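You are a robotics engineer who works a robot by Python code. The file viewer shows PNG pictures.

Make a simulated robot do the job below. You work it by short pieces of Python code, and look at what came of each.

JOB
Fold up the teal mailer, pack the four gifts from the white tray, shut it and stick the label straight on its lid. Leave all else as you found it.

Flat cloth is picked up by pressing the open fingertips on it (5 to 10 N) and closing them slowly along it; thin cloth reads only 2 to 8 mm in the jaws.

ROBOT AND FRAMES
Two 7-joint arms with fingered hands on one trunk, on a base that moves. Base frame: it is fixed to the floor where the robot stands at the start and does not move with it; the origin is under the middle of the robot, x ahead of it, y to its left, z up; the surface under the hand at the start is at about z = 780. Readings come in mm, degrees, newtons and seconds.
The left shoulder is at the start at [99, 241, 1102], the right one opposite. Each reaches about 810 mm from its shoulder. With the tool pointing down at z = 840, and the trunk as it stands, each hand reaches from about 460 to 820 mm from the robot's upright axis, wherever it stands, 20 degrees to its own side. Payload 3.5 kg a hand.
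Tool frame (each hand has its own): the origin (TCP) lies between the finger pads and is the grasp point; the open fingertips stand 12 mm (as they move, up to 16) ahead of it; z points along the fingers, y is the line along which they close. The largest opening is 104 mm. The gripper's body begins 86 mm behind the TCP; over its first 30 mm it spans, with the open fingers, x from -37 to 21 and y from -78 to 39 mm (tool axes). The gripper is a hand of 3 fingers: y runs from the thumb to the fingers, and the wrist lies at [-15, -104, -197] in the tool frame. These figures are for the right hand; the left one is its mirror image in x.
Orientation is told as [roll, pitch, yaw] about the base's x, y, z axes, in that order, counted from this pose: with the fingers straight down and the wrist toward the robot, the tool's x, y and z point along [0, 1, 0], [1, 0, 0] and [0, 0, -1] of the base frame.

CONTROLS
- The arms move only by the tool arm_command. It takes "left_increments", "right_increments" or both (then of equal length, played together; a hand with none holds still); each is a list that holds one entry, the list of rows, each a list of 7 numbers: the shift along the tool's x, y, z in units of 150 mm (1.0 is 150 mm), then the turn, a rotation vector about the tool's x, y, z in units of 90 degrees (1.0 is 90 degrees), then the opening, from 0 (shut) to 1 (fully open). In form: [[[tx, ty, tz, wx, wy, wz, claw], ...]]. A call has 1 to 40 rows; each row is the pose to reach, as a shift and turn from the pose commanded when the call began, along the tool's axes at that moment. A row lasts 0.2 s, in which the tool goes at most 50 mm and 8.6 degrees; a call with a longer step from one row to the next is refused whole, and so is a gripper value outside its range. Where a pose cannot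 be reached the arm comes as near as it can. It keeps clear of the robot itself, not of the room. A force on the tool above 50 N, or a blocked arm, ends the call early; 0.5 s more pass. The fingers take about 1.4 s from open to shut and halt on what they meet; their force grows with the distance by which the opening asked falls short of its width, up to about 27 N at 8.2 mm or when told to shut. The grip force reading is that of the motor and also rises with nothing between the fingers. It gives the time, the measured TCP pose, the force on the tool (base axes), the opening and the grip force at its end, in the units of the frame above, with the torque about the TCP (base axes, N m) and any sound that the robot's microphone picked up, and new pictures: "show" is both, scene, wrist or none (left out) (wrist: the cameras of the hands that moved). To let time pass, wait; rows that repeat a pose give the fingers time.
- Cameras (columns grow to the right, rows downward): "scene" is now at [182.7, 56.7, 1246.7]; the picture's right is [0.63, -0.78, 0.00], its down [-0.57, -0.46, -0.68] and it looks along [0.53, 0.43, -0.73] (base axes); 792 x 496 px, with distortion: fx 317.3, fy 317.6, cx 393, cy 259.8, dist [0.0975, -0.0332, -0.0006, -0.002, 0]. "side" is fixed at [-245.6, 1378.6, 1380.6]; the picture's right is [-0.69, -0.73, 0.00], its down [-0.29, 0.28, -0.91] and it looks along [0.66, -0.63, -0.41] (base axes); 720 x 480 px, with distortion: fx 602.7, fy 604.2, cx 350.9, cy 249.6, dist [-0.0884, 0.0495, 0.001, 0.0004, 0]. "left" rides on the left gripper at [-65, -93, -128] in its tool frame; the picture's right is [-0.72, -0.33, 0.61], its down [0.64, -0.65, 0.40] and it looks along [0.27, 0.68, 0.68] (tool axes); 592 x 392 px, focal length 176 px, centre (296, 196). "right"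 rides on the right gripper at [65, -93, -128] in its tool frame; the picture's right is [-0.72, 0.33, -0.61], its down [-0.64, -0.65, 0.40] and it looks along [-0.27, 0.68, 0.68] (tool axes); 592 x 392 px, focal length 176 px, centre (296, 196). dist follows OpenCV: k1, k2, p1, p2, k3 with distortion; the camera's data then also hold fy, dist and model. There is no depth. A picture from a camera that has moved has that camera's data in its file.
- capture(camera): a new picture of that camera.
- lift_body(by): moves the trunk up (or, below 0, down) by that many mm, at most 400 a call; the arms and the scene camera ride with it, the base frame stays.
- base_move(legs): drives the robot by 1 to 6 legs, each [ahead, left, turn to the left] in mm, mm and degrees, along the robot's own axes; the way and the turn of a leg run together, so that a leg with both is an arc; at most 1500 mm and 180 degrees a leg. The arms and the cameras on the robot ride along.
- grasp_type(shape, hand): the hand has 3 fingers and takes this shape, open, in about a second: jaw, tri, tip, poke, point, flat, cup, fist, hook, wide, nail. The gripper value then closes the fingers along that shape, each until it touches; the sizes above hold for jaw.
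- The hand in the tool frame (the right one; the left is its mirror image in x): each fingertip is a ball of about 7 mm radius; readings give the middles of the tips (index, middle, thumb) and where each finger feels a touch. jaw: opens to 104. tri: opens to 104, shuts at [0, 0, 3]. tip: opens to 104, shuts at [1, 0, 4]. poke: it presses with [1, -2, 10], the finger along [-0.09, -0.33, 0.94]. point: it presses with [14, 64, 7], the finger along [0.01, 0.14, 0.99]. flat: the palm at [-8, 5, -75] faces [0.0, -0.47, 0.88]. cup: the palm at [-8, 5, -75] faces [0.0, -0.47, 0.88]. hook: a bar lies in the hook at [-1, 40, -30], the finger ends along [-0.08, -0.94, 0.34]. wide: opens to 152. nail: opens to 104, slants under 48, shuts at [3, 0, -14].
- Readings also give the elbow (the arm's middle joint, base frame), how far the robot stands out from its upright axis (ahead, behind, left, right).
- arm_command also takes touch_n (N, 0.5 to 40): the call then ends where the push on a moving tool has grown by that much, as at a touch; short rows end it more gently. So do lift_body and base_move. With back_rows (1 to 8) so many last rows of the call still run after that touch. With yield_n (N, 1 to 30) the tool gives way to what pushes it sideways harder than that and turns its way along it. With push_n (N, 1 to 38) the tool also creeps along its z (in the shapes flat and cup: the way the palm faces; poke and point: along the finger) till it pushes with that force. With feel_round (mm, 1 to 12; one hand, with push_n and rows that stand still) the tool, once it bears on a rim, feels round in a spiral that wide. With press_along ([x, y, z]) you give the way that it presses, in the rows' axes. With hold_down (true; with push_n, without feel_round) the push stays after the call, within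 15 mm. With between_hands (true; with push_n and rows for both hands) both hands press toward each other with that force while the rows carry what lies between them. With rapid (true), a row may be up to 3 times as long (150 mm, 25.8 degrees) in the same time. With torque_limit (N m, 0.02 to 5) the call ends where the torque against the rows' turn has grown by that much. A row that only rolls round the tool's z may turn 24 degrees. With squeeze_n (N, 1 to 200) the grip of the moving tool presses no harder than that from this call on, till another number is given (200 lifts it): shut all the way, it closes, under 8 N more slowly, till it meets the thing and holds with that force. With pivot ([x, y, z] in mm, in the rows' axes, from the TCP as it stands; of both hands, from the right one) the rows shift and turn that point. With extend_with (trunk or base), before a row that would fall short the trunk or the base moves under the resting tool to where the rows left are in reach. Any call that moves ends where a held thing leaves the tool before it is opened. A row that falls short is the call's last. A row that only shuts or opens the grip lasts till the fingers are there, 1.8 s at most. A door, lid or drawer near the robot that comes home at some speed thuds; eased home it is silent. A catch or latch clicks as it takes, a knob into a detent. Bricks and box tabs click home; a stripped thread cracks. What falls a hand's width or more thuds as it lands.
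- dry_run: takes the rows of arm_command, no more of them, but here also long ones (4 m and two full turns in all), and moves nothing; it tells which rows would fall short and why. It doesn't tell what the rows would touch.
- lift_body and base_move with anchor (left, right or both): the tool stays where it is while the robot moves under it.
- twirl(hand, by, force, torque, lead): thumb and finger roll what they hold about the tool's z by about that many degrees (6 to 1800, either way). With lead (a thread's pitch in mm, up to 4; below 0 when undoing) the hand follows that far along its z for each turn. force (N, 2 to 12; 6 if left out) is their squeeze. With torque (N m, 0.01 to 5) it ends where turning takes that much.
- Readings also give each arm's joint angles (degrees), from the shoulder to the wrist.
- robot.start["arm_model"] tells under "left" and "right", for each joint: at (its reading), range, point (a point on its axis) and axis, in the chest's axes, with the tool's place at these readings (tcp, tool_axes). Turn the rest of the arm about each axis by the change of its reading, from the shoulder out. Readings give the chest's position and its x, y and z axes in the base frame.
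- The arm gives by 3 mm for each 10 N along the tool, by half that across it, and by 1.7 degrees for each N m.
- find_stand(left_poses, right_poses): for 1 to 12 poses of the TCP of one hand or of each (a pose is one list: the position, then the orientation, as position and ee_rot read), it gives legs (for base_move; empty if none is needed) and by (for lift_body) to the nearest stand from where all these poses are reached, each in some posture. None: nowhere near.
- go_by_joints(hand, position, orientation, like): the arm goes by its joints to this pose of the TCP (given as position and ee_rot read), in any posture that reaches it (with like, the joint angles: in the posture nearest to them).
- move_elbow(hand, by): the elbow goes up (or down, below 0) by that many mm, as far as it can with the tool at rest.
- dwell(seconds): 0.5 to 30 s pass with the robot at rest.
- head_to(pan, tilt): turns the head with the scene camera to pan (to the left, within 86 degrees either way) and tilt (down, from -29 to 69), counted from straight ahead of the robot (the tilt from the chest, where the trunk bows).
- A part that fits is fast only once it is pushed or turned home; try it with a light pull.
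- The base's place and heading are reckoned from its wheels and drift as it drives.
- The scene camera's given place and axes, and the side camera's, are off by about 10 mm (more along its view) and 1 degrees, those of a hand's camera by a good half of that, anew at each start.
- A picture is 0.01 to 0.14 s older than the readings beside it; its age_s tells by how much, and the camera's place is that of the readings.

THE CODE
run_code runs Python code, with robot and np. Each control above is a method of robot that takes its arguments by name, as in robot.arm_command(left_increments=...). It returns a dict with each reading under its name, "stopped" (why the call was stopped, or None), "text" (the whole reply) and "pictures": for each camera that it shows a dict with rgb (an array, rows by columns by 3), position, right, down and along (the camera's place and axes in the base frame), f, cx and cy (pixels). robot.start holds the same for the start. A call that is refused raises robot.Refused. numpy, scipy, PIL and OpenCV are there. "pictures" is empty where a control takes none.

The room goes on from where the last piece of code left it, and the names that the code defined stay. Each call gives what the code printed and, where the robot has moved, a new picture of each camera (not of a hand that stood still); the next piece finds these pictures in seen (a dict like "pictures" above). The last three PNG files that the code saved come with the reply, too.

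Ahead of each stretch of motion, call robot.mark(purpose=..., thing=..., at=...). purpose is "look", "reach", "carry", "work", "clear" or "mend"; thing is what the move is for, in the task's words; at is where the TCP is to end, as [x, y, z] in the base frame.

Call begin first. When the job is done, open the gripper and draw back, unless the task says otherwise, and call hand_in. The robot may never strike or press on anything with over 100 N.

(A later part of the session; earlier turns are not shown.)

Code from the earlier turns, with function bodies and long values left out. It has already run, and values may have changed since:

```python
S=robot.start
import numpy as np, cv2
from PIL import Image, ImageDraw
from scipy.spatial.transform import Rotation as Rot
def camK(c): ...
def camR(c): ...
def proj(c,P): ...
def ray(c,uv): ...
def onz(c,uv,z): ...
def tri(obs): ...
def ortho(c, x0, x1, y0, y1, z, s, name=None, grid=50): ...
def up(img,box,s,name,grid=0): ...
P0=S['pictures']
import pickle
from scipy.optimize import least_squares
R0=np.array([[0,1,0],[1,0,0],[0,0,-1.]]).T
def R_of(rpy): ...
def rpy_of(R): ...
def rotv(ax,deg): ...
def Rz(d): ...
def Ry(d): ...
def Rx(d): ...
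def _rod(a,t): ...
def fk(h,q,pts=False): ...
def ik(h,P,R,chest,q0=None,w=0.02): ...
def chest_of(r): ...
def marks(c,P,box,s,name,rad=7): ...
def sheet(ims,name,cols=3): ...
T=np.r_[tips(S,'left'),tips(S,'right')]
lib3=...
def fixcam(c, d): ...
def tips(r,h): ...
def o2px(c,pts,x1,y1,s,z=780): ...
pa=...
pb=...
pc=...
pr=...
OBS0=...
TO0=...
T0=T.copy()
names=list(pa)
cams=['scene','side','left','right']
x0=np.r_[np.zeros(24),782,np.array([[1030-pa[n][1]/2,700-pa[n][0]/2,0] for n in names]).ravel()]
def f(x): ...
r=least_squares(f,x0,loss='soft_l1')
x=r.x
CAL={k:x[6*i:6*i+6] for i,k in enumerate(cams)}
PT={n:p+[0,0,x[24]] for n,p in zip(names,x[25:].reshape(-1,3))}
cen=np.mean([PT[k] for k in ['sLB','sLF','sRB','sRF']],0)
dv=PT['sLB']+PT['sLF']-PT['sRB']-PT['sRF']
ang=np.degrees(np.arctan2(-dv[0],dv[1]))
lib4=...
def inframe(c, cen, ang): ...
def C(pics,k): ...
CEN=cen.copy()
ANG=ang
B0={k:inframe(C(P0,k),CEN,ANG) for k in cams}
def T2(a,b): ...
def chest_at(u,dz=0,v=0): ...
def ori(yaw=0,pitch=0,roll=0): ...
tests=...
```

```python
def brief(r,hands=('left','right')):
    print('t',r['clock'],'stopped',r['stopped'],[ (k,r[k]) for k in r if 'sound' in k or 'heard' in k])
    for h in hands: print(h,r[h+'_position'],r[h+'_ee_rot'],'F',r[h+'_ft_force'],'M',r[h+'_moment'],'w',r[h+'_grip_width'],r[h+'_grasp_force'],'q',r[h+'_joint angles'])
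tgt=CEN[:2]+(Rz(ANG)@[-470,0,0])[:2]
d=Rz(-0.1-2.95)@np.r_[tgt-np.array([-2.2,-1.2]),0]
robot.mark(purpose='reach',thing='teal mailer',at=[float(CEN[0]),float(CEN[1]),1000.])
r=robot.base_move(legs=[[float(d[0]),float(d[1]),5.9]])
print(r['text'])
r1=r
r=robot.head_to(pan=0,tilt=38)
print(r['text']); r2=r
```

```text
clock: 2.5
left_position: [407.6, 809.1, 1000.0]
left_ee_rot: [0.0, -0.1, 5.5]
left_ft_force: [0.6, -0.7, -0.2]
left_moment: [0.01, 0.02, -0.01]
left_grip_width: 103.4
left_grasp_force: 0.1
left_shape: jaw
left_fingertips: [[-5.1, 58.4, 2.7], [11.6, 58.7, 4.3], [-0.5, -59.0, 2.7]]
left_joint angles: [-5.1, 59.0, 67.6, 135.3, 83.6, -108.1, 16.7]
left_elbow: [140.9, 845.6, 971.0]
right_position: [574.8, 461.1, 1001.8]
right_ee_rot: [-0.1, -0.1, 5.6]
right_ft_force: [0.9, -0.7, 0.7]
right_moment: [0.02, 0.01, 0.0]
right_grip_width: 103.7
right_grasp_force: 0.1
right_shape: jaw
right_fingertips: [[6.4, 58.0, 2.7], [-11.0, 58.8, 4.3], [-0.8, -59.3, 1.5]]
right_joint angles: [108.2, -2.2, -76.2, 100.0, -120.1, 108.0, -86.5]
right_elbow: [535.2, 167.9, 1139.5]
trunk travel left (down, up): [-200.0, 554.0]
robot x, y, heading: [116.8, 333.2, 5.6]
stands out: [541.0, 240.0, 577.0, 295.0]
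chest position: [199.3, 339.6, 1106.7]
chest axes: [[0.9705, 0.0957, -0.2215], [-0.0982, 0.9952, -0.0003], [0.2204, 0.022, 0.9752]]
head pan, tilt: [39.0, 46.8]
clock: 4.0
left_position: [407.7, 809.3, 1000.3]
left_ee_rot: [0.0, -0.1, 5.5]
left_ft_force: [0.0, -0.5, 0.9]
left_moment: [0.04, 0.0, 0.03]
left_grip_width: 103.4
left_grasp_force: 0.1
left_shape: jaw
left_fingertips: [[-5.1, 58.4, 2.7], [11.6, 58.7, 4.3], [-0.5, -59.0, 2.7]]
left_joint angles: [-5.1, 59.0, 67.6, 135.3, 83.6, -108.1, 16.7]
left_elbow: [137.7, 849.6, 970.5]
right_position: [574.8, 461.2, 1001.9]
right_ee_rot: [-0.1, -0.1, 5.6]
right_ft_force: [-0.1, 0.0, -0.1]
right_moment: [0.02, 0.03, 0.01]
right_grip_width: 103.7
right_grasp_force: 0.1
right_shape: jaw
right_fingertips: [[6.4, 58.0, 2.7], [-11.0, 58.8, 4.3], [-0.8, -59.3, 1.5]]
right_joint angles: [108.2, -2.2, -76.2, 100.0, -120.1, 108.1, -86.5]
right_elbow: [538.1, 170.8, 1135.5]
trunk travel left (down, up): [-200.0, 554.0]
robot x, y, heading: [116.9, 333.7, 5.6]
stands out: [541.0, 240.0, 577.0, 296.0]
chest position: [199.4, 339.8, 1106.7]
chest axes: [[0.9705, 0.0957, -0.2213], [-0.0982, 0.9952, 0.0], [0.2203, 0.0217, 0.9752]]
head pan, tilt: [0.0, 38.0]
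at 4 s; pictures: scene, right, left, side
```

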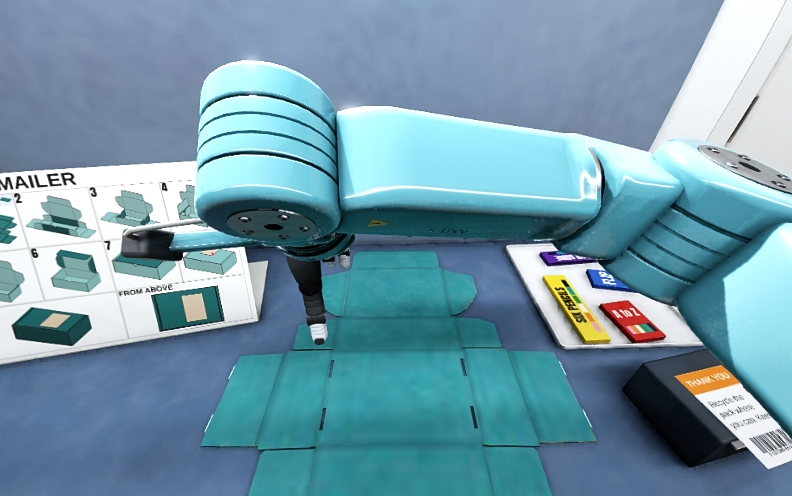

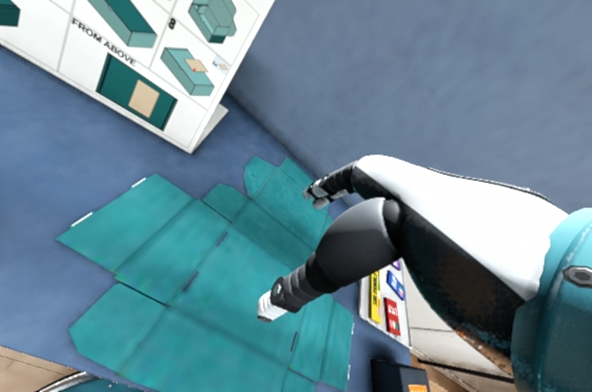

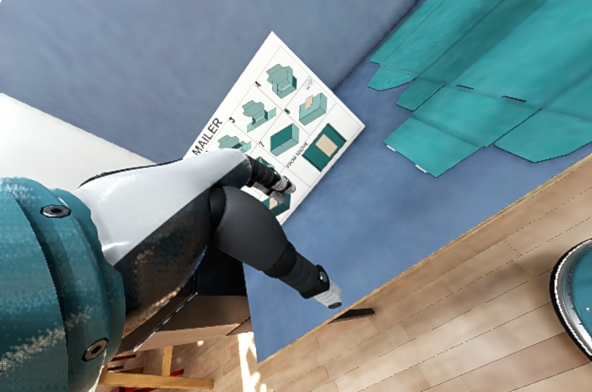

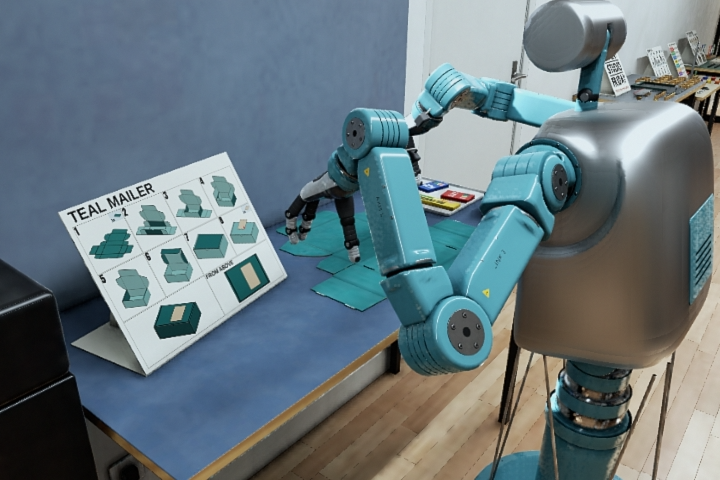

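```python
P1=dict(seen); pickle.dump((P1,{k:v for k,v in r2.items()}),open('p1.pkl','wb'))
B1={k:inframe(C(P1,k),CEN,ANG) for k in cams}
for i,k in enumerate(['scene','right','left']):
    ortho(B1[k],-180,400,-300,300,783.5,2.0,'abc'[i]+'.png',50)
print({k:(np.round(B1[k]['position']),np.round(B1[k]['along'],2)) for k in B1})
```

```text
{'scene': (array([-267.,   14., 1269.]), array([ 0.78, -0.  , -0.63])), 'side': (array([-718., 1085., 1380.]), array([ 0.58, -0.7 , -0.41])), 'left': (array([-222.,  394., 1129.]), array([ 0.68,  0.27, -0.68])), 'right': (array([ -85.,  155., 1130.]), array([ 0.68, -0.26, -0.68]))}
at 4 s; pictures: a.png, b.png, c.png
```

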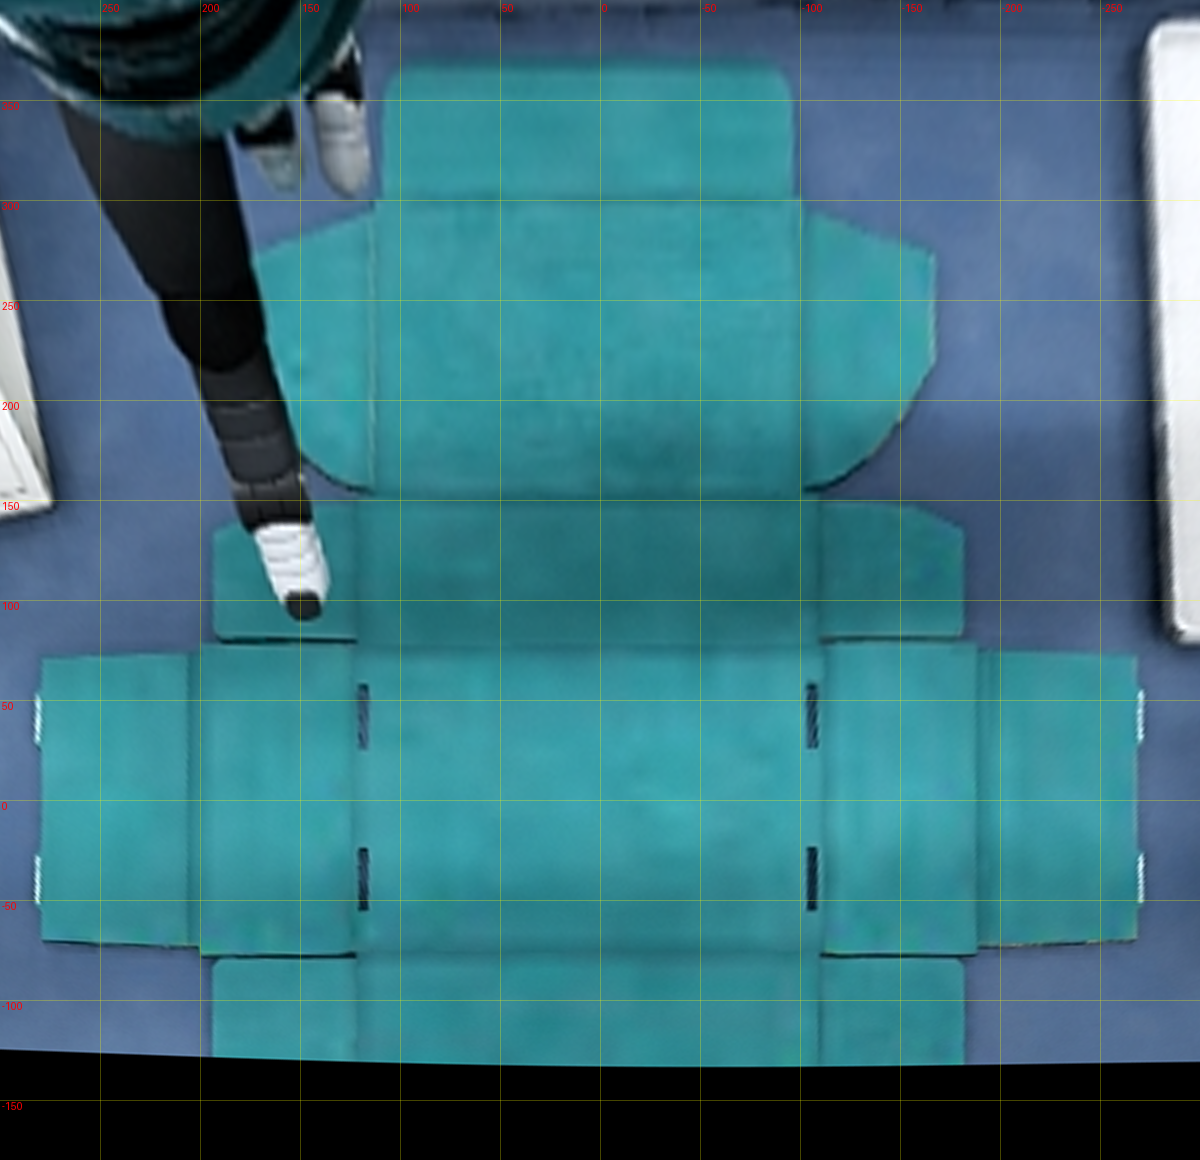

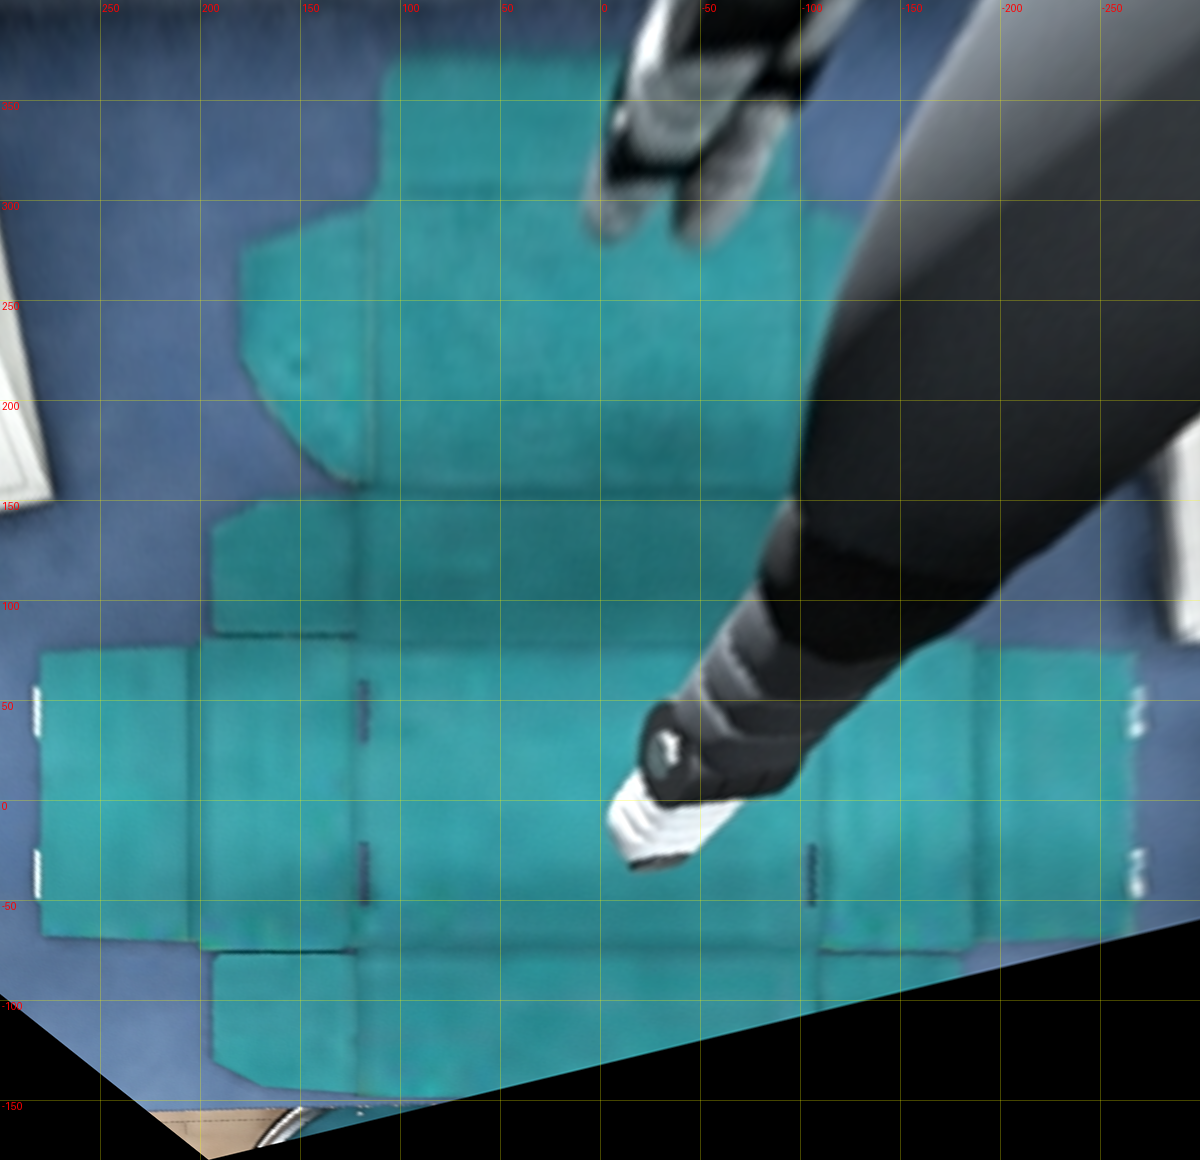

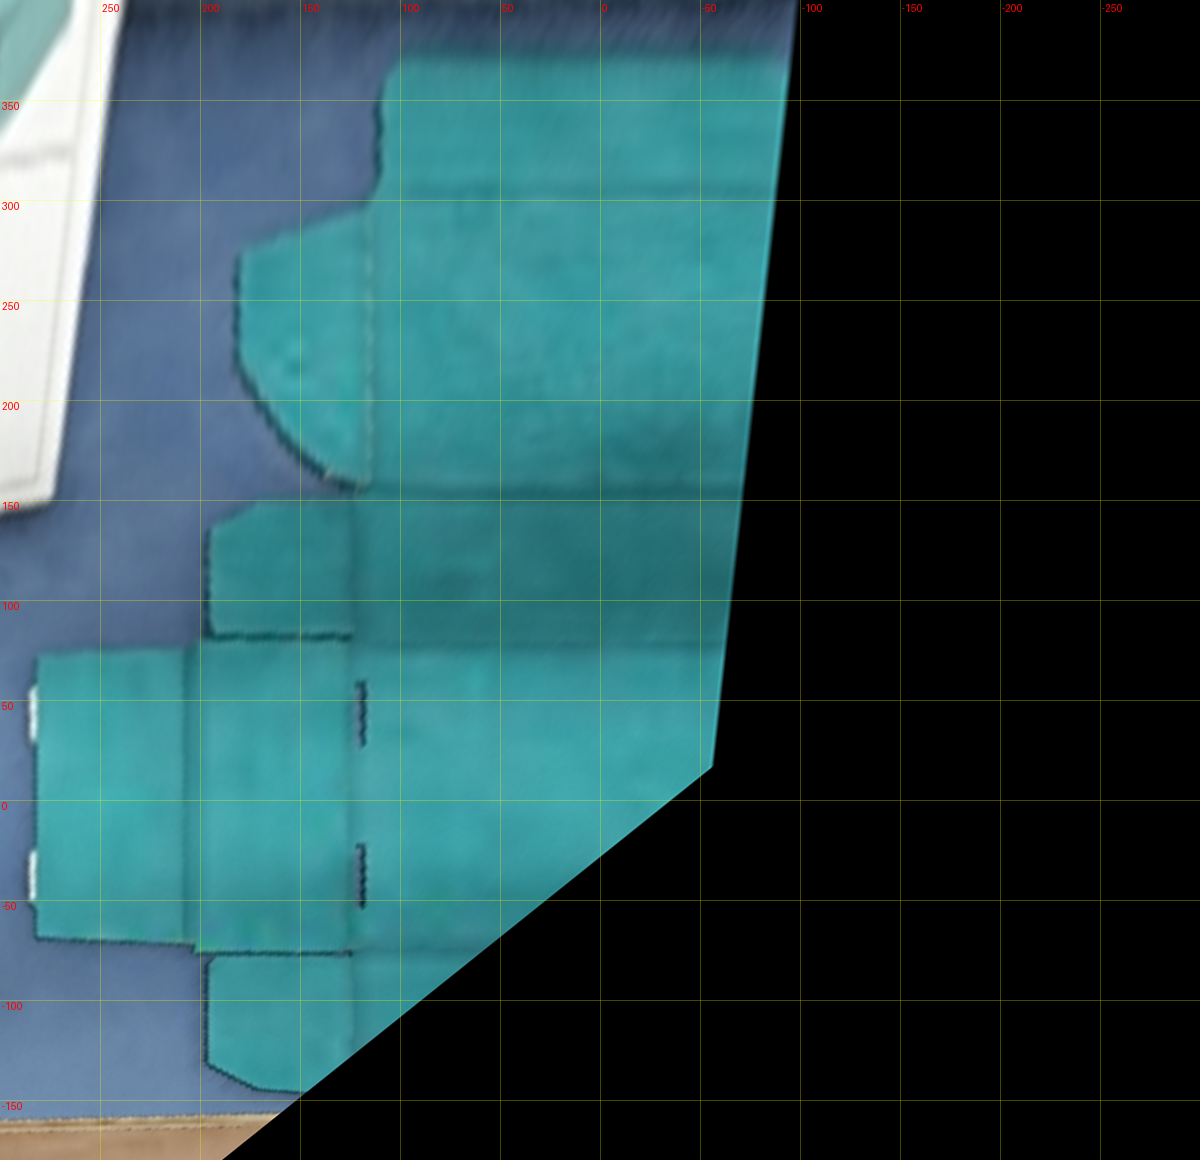

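```python
CEN0=CEN.copy(); CEN=CEN0+Rz(ANG)@np.array([2,6.5,0])
def toolcam(c,r,h):
    # camera in a frame where 'x'=-tool z (up), 'y'=-tool y, 'z'= -tool x
    R=R_of(r[h+'_ee_rot']);M=np.c_[-R[:,2],-R[:,1],np.cross(R[:,2],R[:,1])]
    o=dict(c);o['position']=(c['position']-np.array(r[h+'_position']))@M
    for k in ('right','down','along'):o[k]=np.asarray(c[k])@M
    return o
ortho(toolcam(C(P0,'scene'),S,'left'),-30,260,-100,180,0,4,'a.png',20)
ortho(toolcam(C(P0,'side'),S,'left'),-30,260,-100,180,0,4,'b.png',20)
ortho(toolcam(C(P0,'left'),S,'left'),-30,260,-100,180,0,4,'c.png',20)
```

```text
at 4 s; pictures: a.png, b.png, c.png
```

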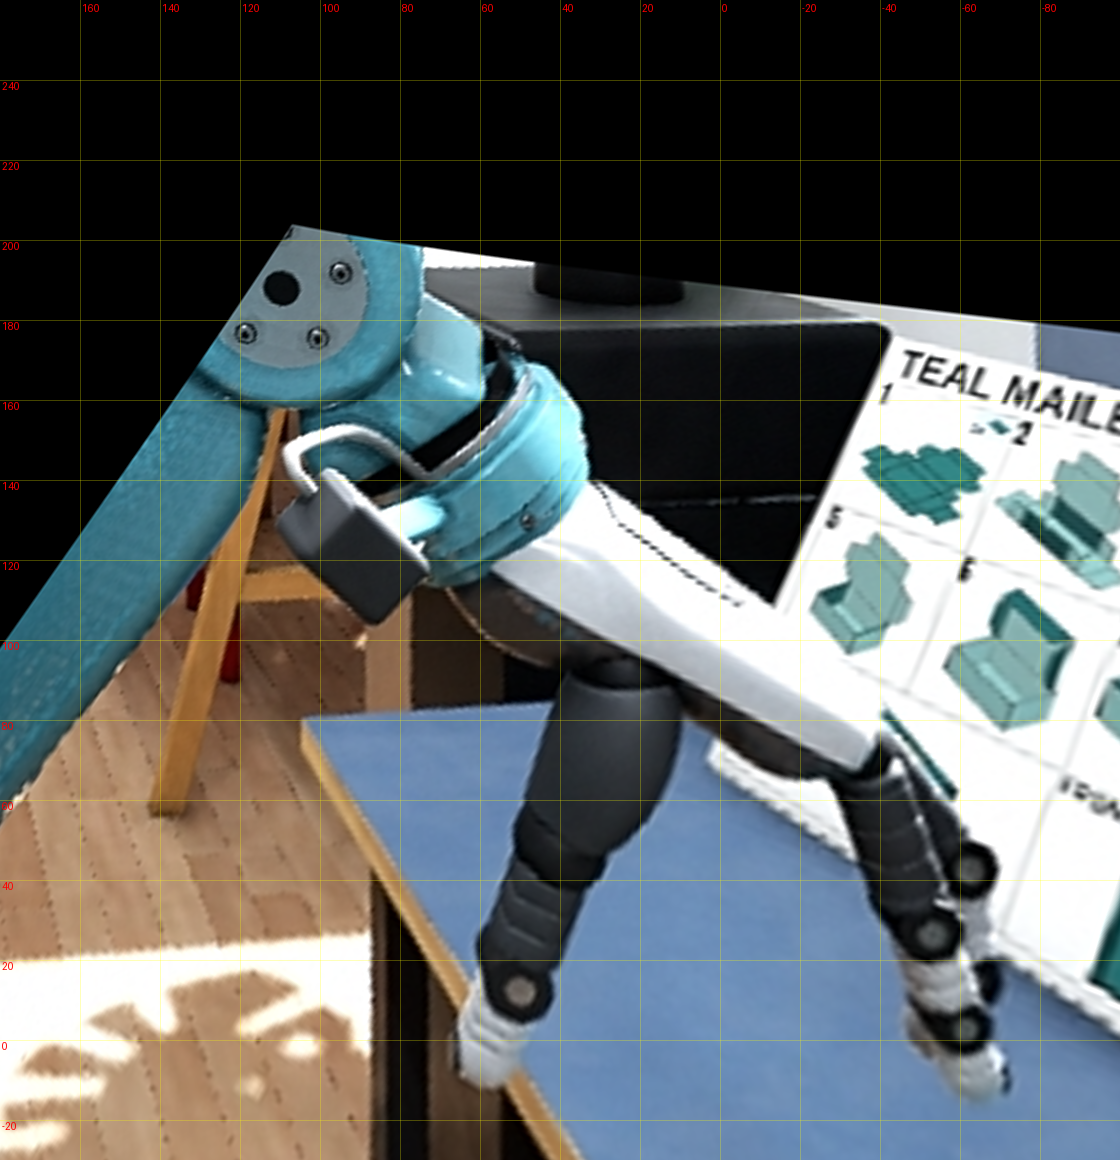

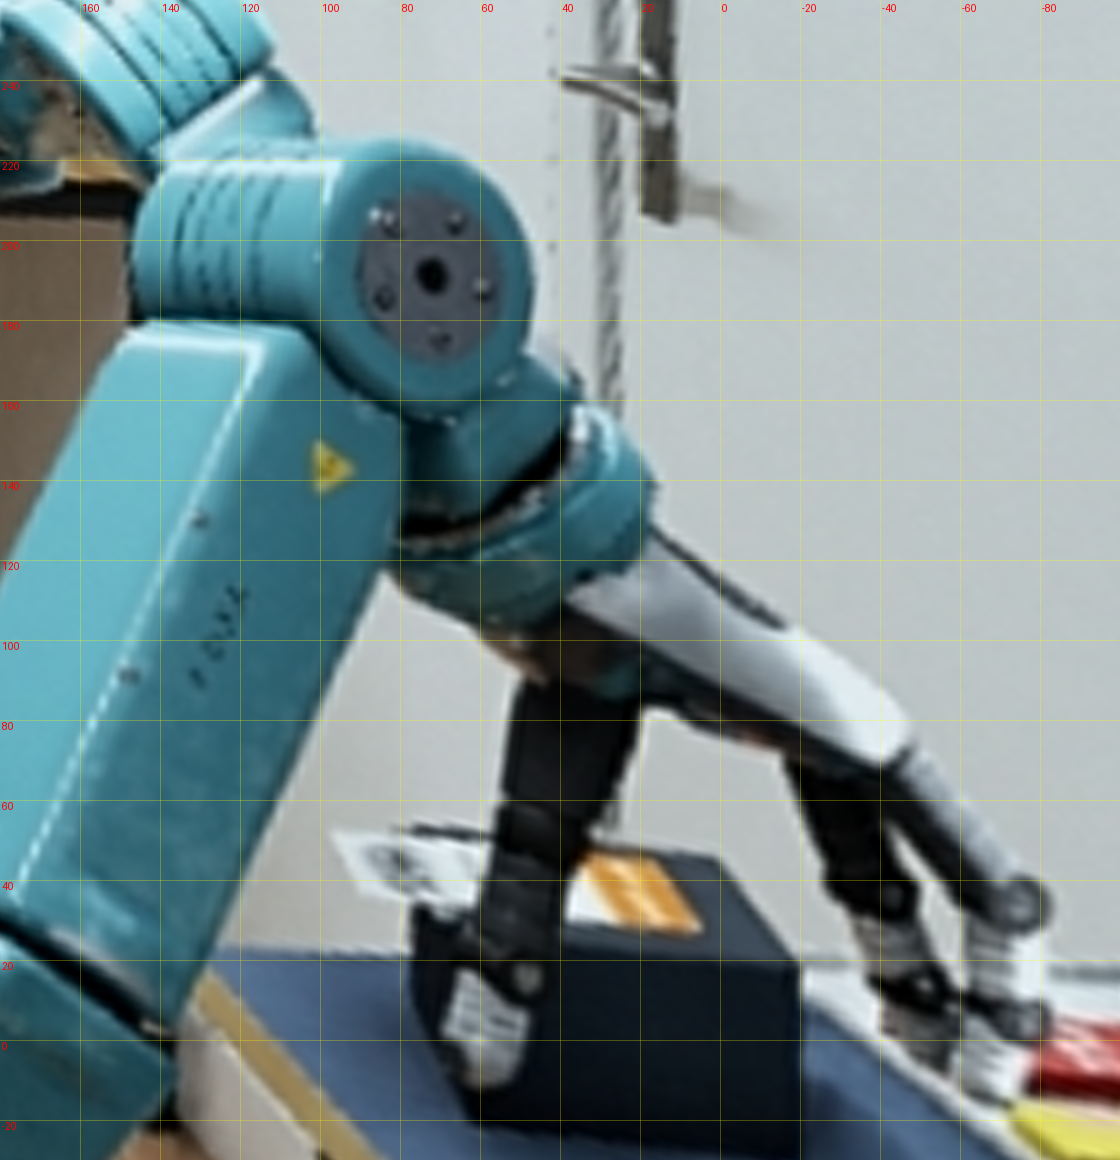

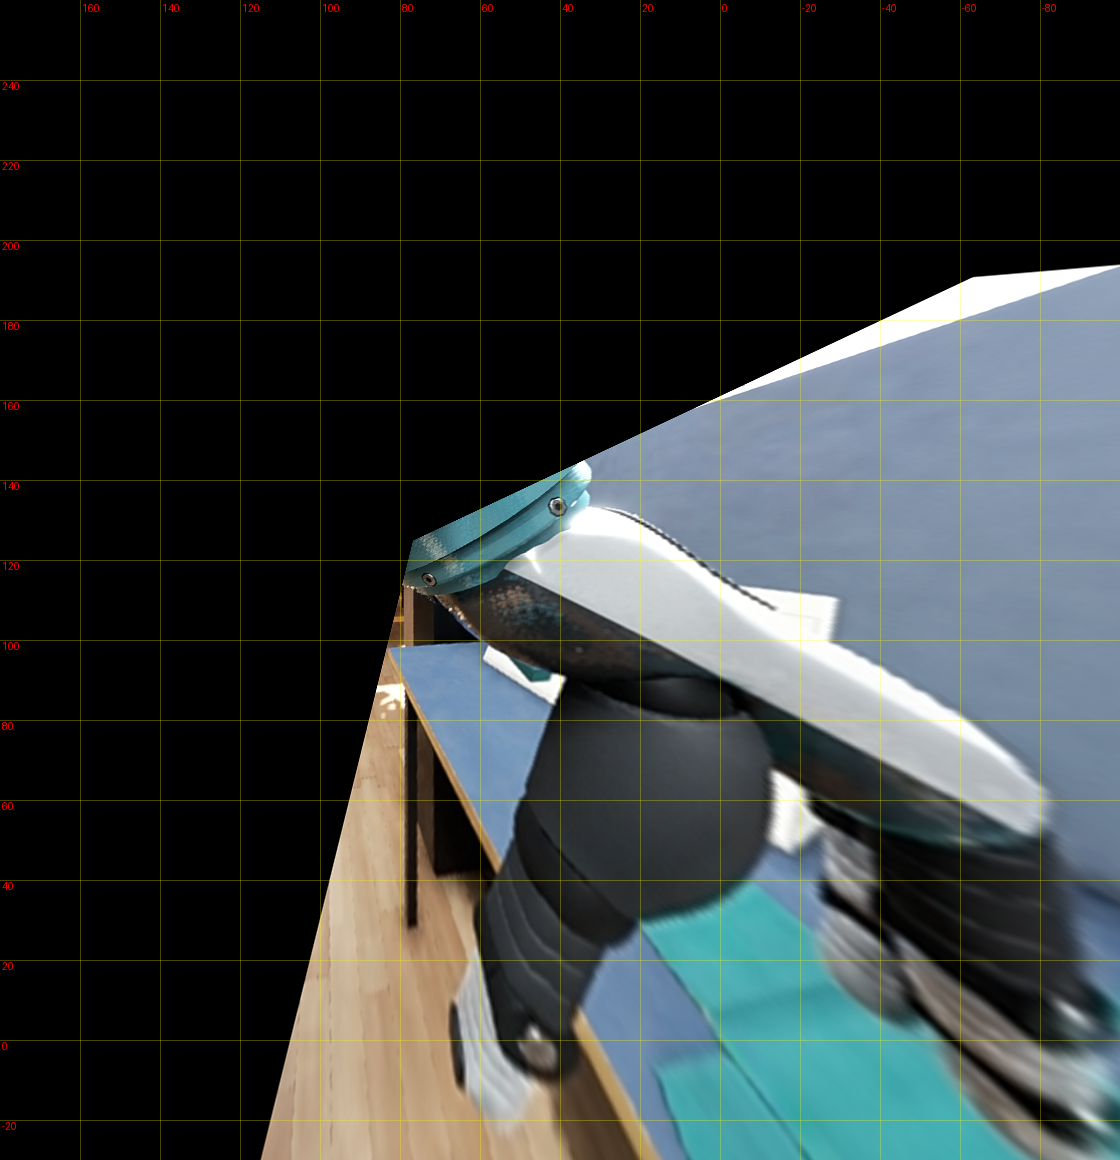

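```python
lib5=r'''
from scipy.spatial.transform import Slerp
Z0=781.5
def W2B(p): return Rz(ANG)@np.asarray(p,float)+np.array([CEN[0],CEN[1],Z0])
def B2W(p): return (np.asarray(p,float)-np.array([CEN[0],CEN[1],Z0]))@Rz(ANG)
def ori(yaw=0,pitch=0,roll=0): return Rz(yaw)@Ry(-pitch)@Rx(roll)@R0
def wpose(r,h): return B2W(r[h+'_position']),Rz(-ANG)@R_of(r[h+'_ee_rot'])
def wtips(r,h): return B2W(tips(r,h))
def wchest(r):
    cp,cR=chest_of(r);return B2W(cp),Rz(-ANG)@cR
def wcam(pics,k):
    c=C(pics,k)
    o=inframe(c,*( (CEN0,ANG0) if k=='side' else (CEN,ANG)));o['position']=o['position']-np.array([0,0,Z0]);return o
def angd(A,B): return np.degrees(np.linalg.norm(Rot.from_matrix(A.T@B).as_rotvec()))
def dense(start,wps,smooth=0):
    # polyline of (p,R,g) -> fine samples
    pts=[start]+list(wps);out=[start]
    for a,b in zip(pts[:-1],pts[1:]):
        n=int(max(np.linalg.norm(np.subtract(b[0],a[0]))/1.5,angd(a[1],b[1])/.4,abs(a[2]-b[2])/.02,1))+1
        w=Rot.from_matrix(a[1].T@b[1]).as_rotvec()
        for t in np.arange(1,n+1)/n:
            out.append((np.asarray(a[0],float)*(1-t)+np.asarray(b[0],float)*t,a[1]@Rot.from_rotvec(w*t).as_matrix(),a[2]*(1-t)+b[2]*t))
    if smooth:
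        P=np.array([o[0] for o in out]);n=len(P);Q=P.copy()
        for i in range(n):
            k=min(smooth,i,n-1-i);Q[i]=P[i-k:i+k+1].mean(0)
        out=[(Q[i],o[1],o[2]) for i,o in enumerate(out)]
    return out
def cost(d,v,w):
    c=[0]
    for a,b in zip(d[:-1],d[1:]): c.append(c[-1]+max(np.linalg.norm(np.subtract(b[0],a[0]))/v,angd(a[1],b[1])/w,abs(a[2]-b[2])/.14,1e-6))
    return np.array(c)
def sample(d,c,n,ease=True):
    if ease and n>=5:
        sp=np.ones(n);sp[0]=sp[-1]=.5;s=np.cumsum(sp)/sp.sum()
    else: s=np.arange(1,n+1)/n
    return [d[min(int(np.searchsorted(c,t*c[-1]-1e-9)),len(d)-1)] for t in s]
def plan(left=None,right=None,v=35,w=7,smooth=0,n=None,hold=0):
    D={}
    for h,wp in (('left',left),('right',right)):
        if wp is not None:
            d=dense(CMD[h],wp,smooth);D[h]=(d,cost(d,v,w))
    if n is None:
        n=int(np.ceil(max(c[-1] for d,c in D.values())));n=max(n,1)
        if n>=4:n+=1
    out={h:sample(d,c,n) for h,(d,c) in D.items()}
    for h in out: out[h]=out[h]+[out[h][-1]]*hold
    return out
def rows_of(h,poses):
    p0,Rc,_=CMD[h]
    return [[[float(x) for x in np.r_[Rc.T@(np.asarray(p,float)-p0)/150,Rot.from_matrix(Rc.T@R).as_rotvec()/(np.pi/2),np.clip(g,0,1)]] for p,R,g in poses]]
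def dry(pl):
    r=robot.dry_run(**{h+'_increments':rows_of(h,p) for h,p in pl.items()});print('DRY',len(list(pl.values())[0]),'rows:',r['text']);return r
STD=None
def rep(r,hands=('left','right')):
    known=('clock','left_','right_','trunk travel','robot x','stands out','chest ','head pan')
    ex=[l for l in r['text'].split('\n') if not l.startswith(known)]
    print('t',r['clock'],'stopped:',r['stopped'],'|',' / '.join(ex))
    for h in hands:
        p,R=wpose(r,h)
        ek={k:r[k] for k in r if k.startswith(h+'_') and k[len(h)+1:] not in ('position','ee_rot','ft_force','moment','grip_width','grasp_force','shape','fingertips','joint angles','elbow')}
        print(' ',h,'p',np.round(p,1),'err',np.round(p-CMD[h][0],1),round(angd(R,CMD[h][1]),1),'F',np.round(np.array(r[h+'_ft_force'])@Rz(ANG),1),'M',np.round(np.array(r[h+'_moment'])@Rz(ANG),2),'w',r[h+'_grip_width'],r[h+'_grasp_force'],ek if ek else '')
        print('     tips',np.round(wtips(r,h),1).tolist(),'q',np.round(r[h+'_joint angles']).astype(int).tolist(),'elb',np.round(B2W(r[h+'_elbow'])))
LOG=globals().get('LOG',[])
def go(pl,quiet=False,**kw):
    global LAST
    r=robot.arm_command(**{h+'_increments':rows_of(h,p) for h,p in pl.items()},**kw)
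    for h,p in pl.items():
        if r['stopped'] or any(k in kw for k in ('push_n','yield_n')): CMD[h]=wpose(r,h)+(p[-1][2],)
        else: CMD[h]=(np.asarray(p[-1][0],float),p[-1][1],p[-1][2])
    LAST=r;LOG.append({k:v for k,v in r.items() if k!='pictures'})
    if not quiet: rep(r,tuple(pl))
    return r
def sync(r,hands=('left','right')):
    global LAST
    LAST=r
    for h in hands: CMD[h]=wpose(r,h)+(CMD[h][2] if h in CMD else 1.,)
def mark(purpose,thing,p): robot.mark(purpose=purpose,thing=thing,at=[float(x) for x in W2B(p)])
def ikpath(h,poses,r=None,step=1):
    r=r or LAST;q=np.array(r[h+'_joint angles']);ch=wchest(r)
    for i,(p,R,g) in enumerate(poses):
        q,e=ik(h,p,R,ch,q)
        if i%step==0 or i==len(poses)-1 or e>2: print(i,np.round(p),np.round(q),round(e,1))
# ---- hinged model of the mailer (board frame: origin base centre, z=0 table)
def panels(a,pose=(0,0,0)):
    g=lambda k:a.get(k,0.)
    def H(R=np.eye(3),t=(0,0,0)):
        M=np.eye(4);M[:3,:3]=R;M[:3,3]=t;return M
    def hinge(pt,ax,deg): 
        R=rotv(ax,deg);pt=np.array(pt,float);return H(R,pt-R@pt)
    Bm=H(Rz(pose[2]),(pose[0],pose[1],1));O={}
    def add(n,M,poly): O[n]=np.array([(M@np.array([x,y,0,1.]))[:3] for x,y in poly])
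    add('base',Bm,[(-76,-117),(76,-117),(76,117),(-76,117)])
    F=Bm@hinge((-76,0,0),(0,1,0),g('f'));add('front',F,[(-76,-115),(-151,-115),(-151,115),(-76,115)])
    K=Bm@hinge((76,0,0),(0,-1,0),g('b'));add('back',K,[(76,-115),(151.5,-115),(151.5,115),(76,115)])
    L=K@hinge((151.5,0,0),(0,-1,0),g('lid'));add('lid',L,[(151.5,-107),(300,-107),(300,107),(151.5,107)])
    T=L@hinge((300,0,0),(0,-1,0),g('tuck'));add('tuck',T,[(300,-102),(356,-102),(366,-92),(366,92),(356,102),(300,102)])
    for s,n in ((1,'L'),(-1,'R')):
        add('ef'+n,F@hinge((0,115*s,0),(s,0,0),g('ef'+n)),[(-80,115*s),(-80,187.5*s),(-134,187.5*s),(-146,163*s),(-149,115*s)])
        add('eb'+n,K@hinge((0,115*s,0),(s,0,0),g('eb'+n)),[(80,115*s),(80,187.5*s),(134,187.5*s),(146,163*s),(149,115*s)])
        add('d'+n,L@hinge((0,107*s,0),(s,0,0),g('d'+n)),[(154,107*s),(158,124*s),(172,145*s),(192,161*s),(218,174*s),(272,174*s),(292,107*s)])
        So=Bm@hinge((0,117*s,0),(s,0,0),g('o'+n));add('o'+n,So,[(-78.5,117*s),(-78.5,194*s),(78.5,194*s),(78.5,117*s)])
        Sp=So@hinge((0,194*s,0),(s,0,0),g('i'+n)/2);Si=Sp@hinge((0,199*s,0),(s,0,0),g('i'+n)/2)
        add('i'+n,Si,[(-74,199*s),(-71,274*s),(71,274*s),(74,199*s)])
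    return O
def overlay(c,a,pose=(0,0,0),box=None,s=2,name=None,extra=None,only=None):
    h,w=c['rgb'].shape[:2];box=box or (0,0,w,h);x0,y0,x1,y1=box
    I=Image.fromarray(c['rgb'][y0:y1,x0:x1]).resize((int((x1-x0)*s),int((y1-y0)*s)),Image.LANCZOS);D=ImageDraw.Draw(I,'RGBA')
    tr=lambda uv:(uv-np.array([x0,y0])+.5)*s
    if a is not None:
      for n,P in panels(a,pose).items():
        if only and n not in only: continue
        for p,q in zip(P,np.roll(P,-1,0)):
            uv=tr(proj(c,np.linspace(p,q,8)))
            if not np.isnan(uv).any() and np.abs(uv).max()<1e4: D.line([tuple(x) for x in uv],fill=(255,40,40,170))
    if extra is not None:
        for p in np.reshape(extra,(-1,3)):
            uv=tr(proj(c,p))
            if not np.isnan(uv).any(): D.ellipse([uv[0]-3,uv[1]-3,uv[0]+3,uv[1]+3],outline=(255,255,0,255))
    if name:I.save(name)
    return I
def spheres(h,p,R,g):
    m=1 if h=='right' else -1;y=7.5+52*g;o=[]
    def seg(a,b,ra,rb,n,nm):
        for t in np.linspace(0,1,n):o.append((np.array(a)*(1-t)+np.array(b)*t,ra*(1-t)+rb*t,nm))
    kn=(0,-(22+0.45*y),-42)
    seg((0,-y,3),kn,7.5,11,6,'thumb');seg(kn,(0,-28,-85),12,17,4,'thumbbase')
    for x in (6,-11):
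        pip=(x,22+.68*y,-33+(y-59)*-.05);seg((x,y,4),pip,7,8,5,'finger');seg(pip,(x*1.4,35,-72),8,10,4,'fingerbase')
    seg((-4,30,-80),(-8,-45,-120),20,26,6,'palm');o.append((np.array([-15,-58,-148.]),35,'collar'));o.append((np.array([-15,-104,-197.]),50,'wrist'));o.append((np.array([68,-97,-132.]),22,'cam'))
    return [(np.asarray(p)+R@(c*np.array([m,1,1])),r,n) for c,r,n in o]
def pdist(P,x):
    n=np.cross(P[1]-P[0],P[2]-P[1]);n/=np.linalg.norm(n);d=(x-P[0])@n;q=x-d*n
    E=np.roll(P,-1,0)-P;sg=np.cross(E,q-P)@n
    if (sg>=0).all() or (sg<=0).all(): return abs(d)
    t=np.clip(((x-P)*E).sum(1)/(E*E).sum(1),0,1);return np.linalg.norm(P+E*t[:,None]-x,axis=1).min()
def clear(h,pose,a,bp=(0,0,0),lim=8):
    res={};PN=panels(a,bp)
    for c,r,n in spheres(h,*pose):
        for k,P in PN.items():
            d=pdist(P,c)-r-1
            if d<lim: res[(n,k)]=round(min(d,res.get((n,k),1e9)),1)
        if c[2]-r<lim and c[0]>-160: res[(n,'table')]=round(min(c[2]-r,res.get((n,'table'),1e9)),1)
    return {k[0]+'/'+k[1]:float(v) for k,v in res.items()}
def handgap(pl,pr):
    best=(1e9,)
    for c,r,n in spheres('left',*pl):
        for c2,r2,n2 in spheres('right',*pr):
            d=np.linalg.norm(c-c2)-r-r2
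            if d<best[0]:best=(round(float(d),1),n,n2)
    return best
'''
open('lib5.py','w').write(lib5); ANG0=ANG; CMD={}; exec(lib5); sync(r2); rep(r2)
overlay(wcam(P1,'scene'),{},box=(180,230,620,496),s=3,name='a.png')
Rh=Ry(-15)@ori(-65,0)
HL=(np.array([-38,15,14.]),Rh,1.)
print(np.round(np.array(HL[0])+np.array(r2['left_fingertips'])@Rh.T,1))
pl=plan(left=[((-70,200,150),Ry(-10)@ori(-40),1),(HL[0]+[0,0,25],Rh,1)],right=[((150,-80,150),ori(0,-5),.6),((268,-150,30),ori(0,-10),.35)],smooth=30)
dry(pl); ikpath('left',pl['left'],step=4); ikpath('right',pl['right'],step=4)
print(min(handgap(a,b) for a,b in zip(pl['left'],pl['right'])))
```

```text
t 4.0 stopped: None | 
  left p [-130.4  446.6  218.8] err [0. 0. 0.] 0.0 F [-0.1 -0.5  0.9] M [ 0.04 -0.    0.03] w 103.4 0.1 
     tips [[-72.0, 441.0, 216.2], [-71.6, 457.7, 214.6], [-189.4, 446.6, 216.0]] q [-5, 59, 68, 135, 84, -108, 17] elb [-395.  515.  189.]
  right p [ -0.4  83.  220.4] err [0. 0. 0.] 0.0 F [-0.1  0.  -0.1] M [0.02 0.03 0.01] w 103.7 0.1 
     tips [[57.6, 89.0, 217.8], [58.3, 71.6, 216.2], [-59.7, 82.6, 218.8]] q [108, -2, -76, 100, -120, 108, -86] elb [ -67. -202.  354.]
[[-17.9 -40.1  16.6]
 [ -2.8 -33.3  19. ]
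 [-61.8  68.3   4.8]]
DRY 15 rows: left hand would fall short: row 3, 4, 5, 6, 7, 8, 9, 10, 11, 12, 13, 14, 15 (row 3: joint 4 at its end (1 is at the shoulder); short by 13.0 mm and 2.0 degrees; another posture of the arm reaches the last pose; with extend_with the robot looks for a place from which the rows are in reach)
left fingertips at the last pose, as now bent (base frame): [[569.0, 336.0, 822.0], [584.0, 344.0, 825.0], [515.0, 440.0, 811.0]]
right fingertips at the last pose, as now bent (base frame): [[922.0, 269.0, 798.0], [924.0, 252.0, 797.0], [808.0, 251.0, 820.0]]
0 [-126.  430.  214.] [  -5.   59.   65.  138.   84. -106.   18.] 0.0
1 [-118.  398.  205.] [  -7.   60.   62.  141.   85. -100.   18.] 3.5
2 [-110.  365.  196.] [-17.  66.  63. 141.  88. -89.  18.] 14.8
3 [-103.  333.  187.] [-38.  74.  74. 141.  91. -75.  18.] 24.2
4 [-95. 301. 178.] [-62.  80.  91. 141.  91. -64.  18.] 31.4
5 [-87. 269. 169.] [-63.  87.  88. 141.  88. -61.  19.] 36.0
6 [-79. 236. 160.] [-63.  94.  84. 141.  84. -57.  21.] 37.7
7 [-72. 205. 149.] [-63. 101.  80. 141.  79. -53.  25.] 36.9
8 [-66. 175. 134.] [-63. 109.  76. 141.  70. -50.  31.] 34.1
9 [-61. 146. 117.] [-63. 117.  71. 141.  60. -48.  39.] 28.6
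10 [-56. 116. 100.] [-63. 125.  65. 141.  48. -47.  49.] 19.7
11 [-50.  87.  82.] [-63. 134.  61. 141.  36. -48.  59.] 7.3
12 [-45.  58.  65.] [-63. 142.  57. 139.  28. -48.  67.] 0.0
13 [-40.  29.  47.] [-63. 144.  54. 135.  25. -40.  66.] 19.3
14 [-38.  15.  39.] [-63. 144.  53. 133.  23. -35.  65.] 32.0
0 [  9.  73. 216.] [ 107.    0.  -77.  101. -121.  107.  -88.] 0.0
4 [ 86. -11. 180.] [ 103.   15.  -78.   98. -123.   96. -102.] 0.0
8 [164. -87. 135.] [  98.   22.  -79.   85. -123.   83. -119.] 0.0
12 [ 240. -133.   59.] [  93.   15.  -80.   53. -120.   68. -140.] 0.0
14 [ 268. -150.   30.] [  92.    5.  -77.   26. -116.   61. -156.] 0.0
(175.7, 'finger', 'cam')
at 4 s; pictures: scene, side, a.png
```

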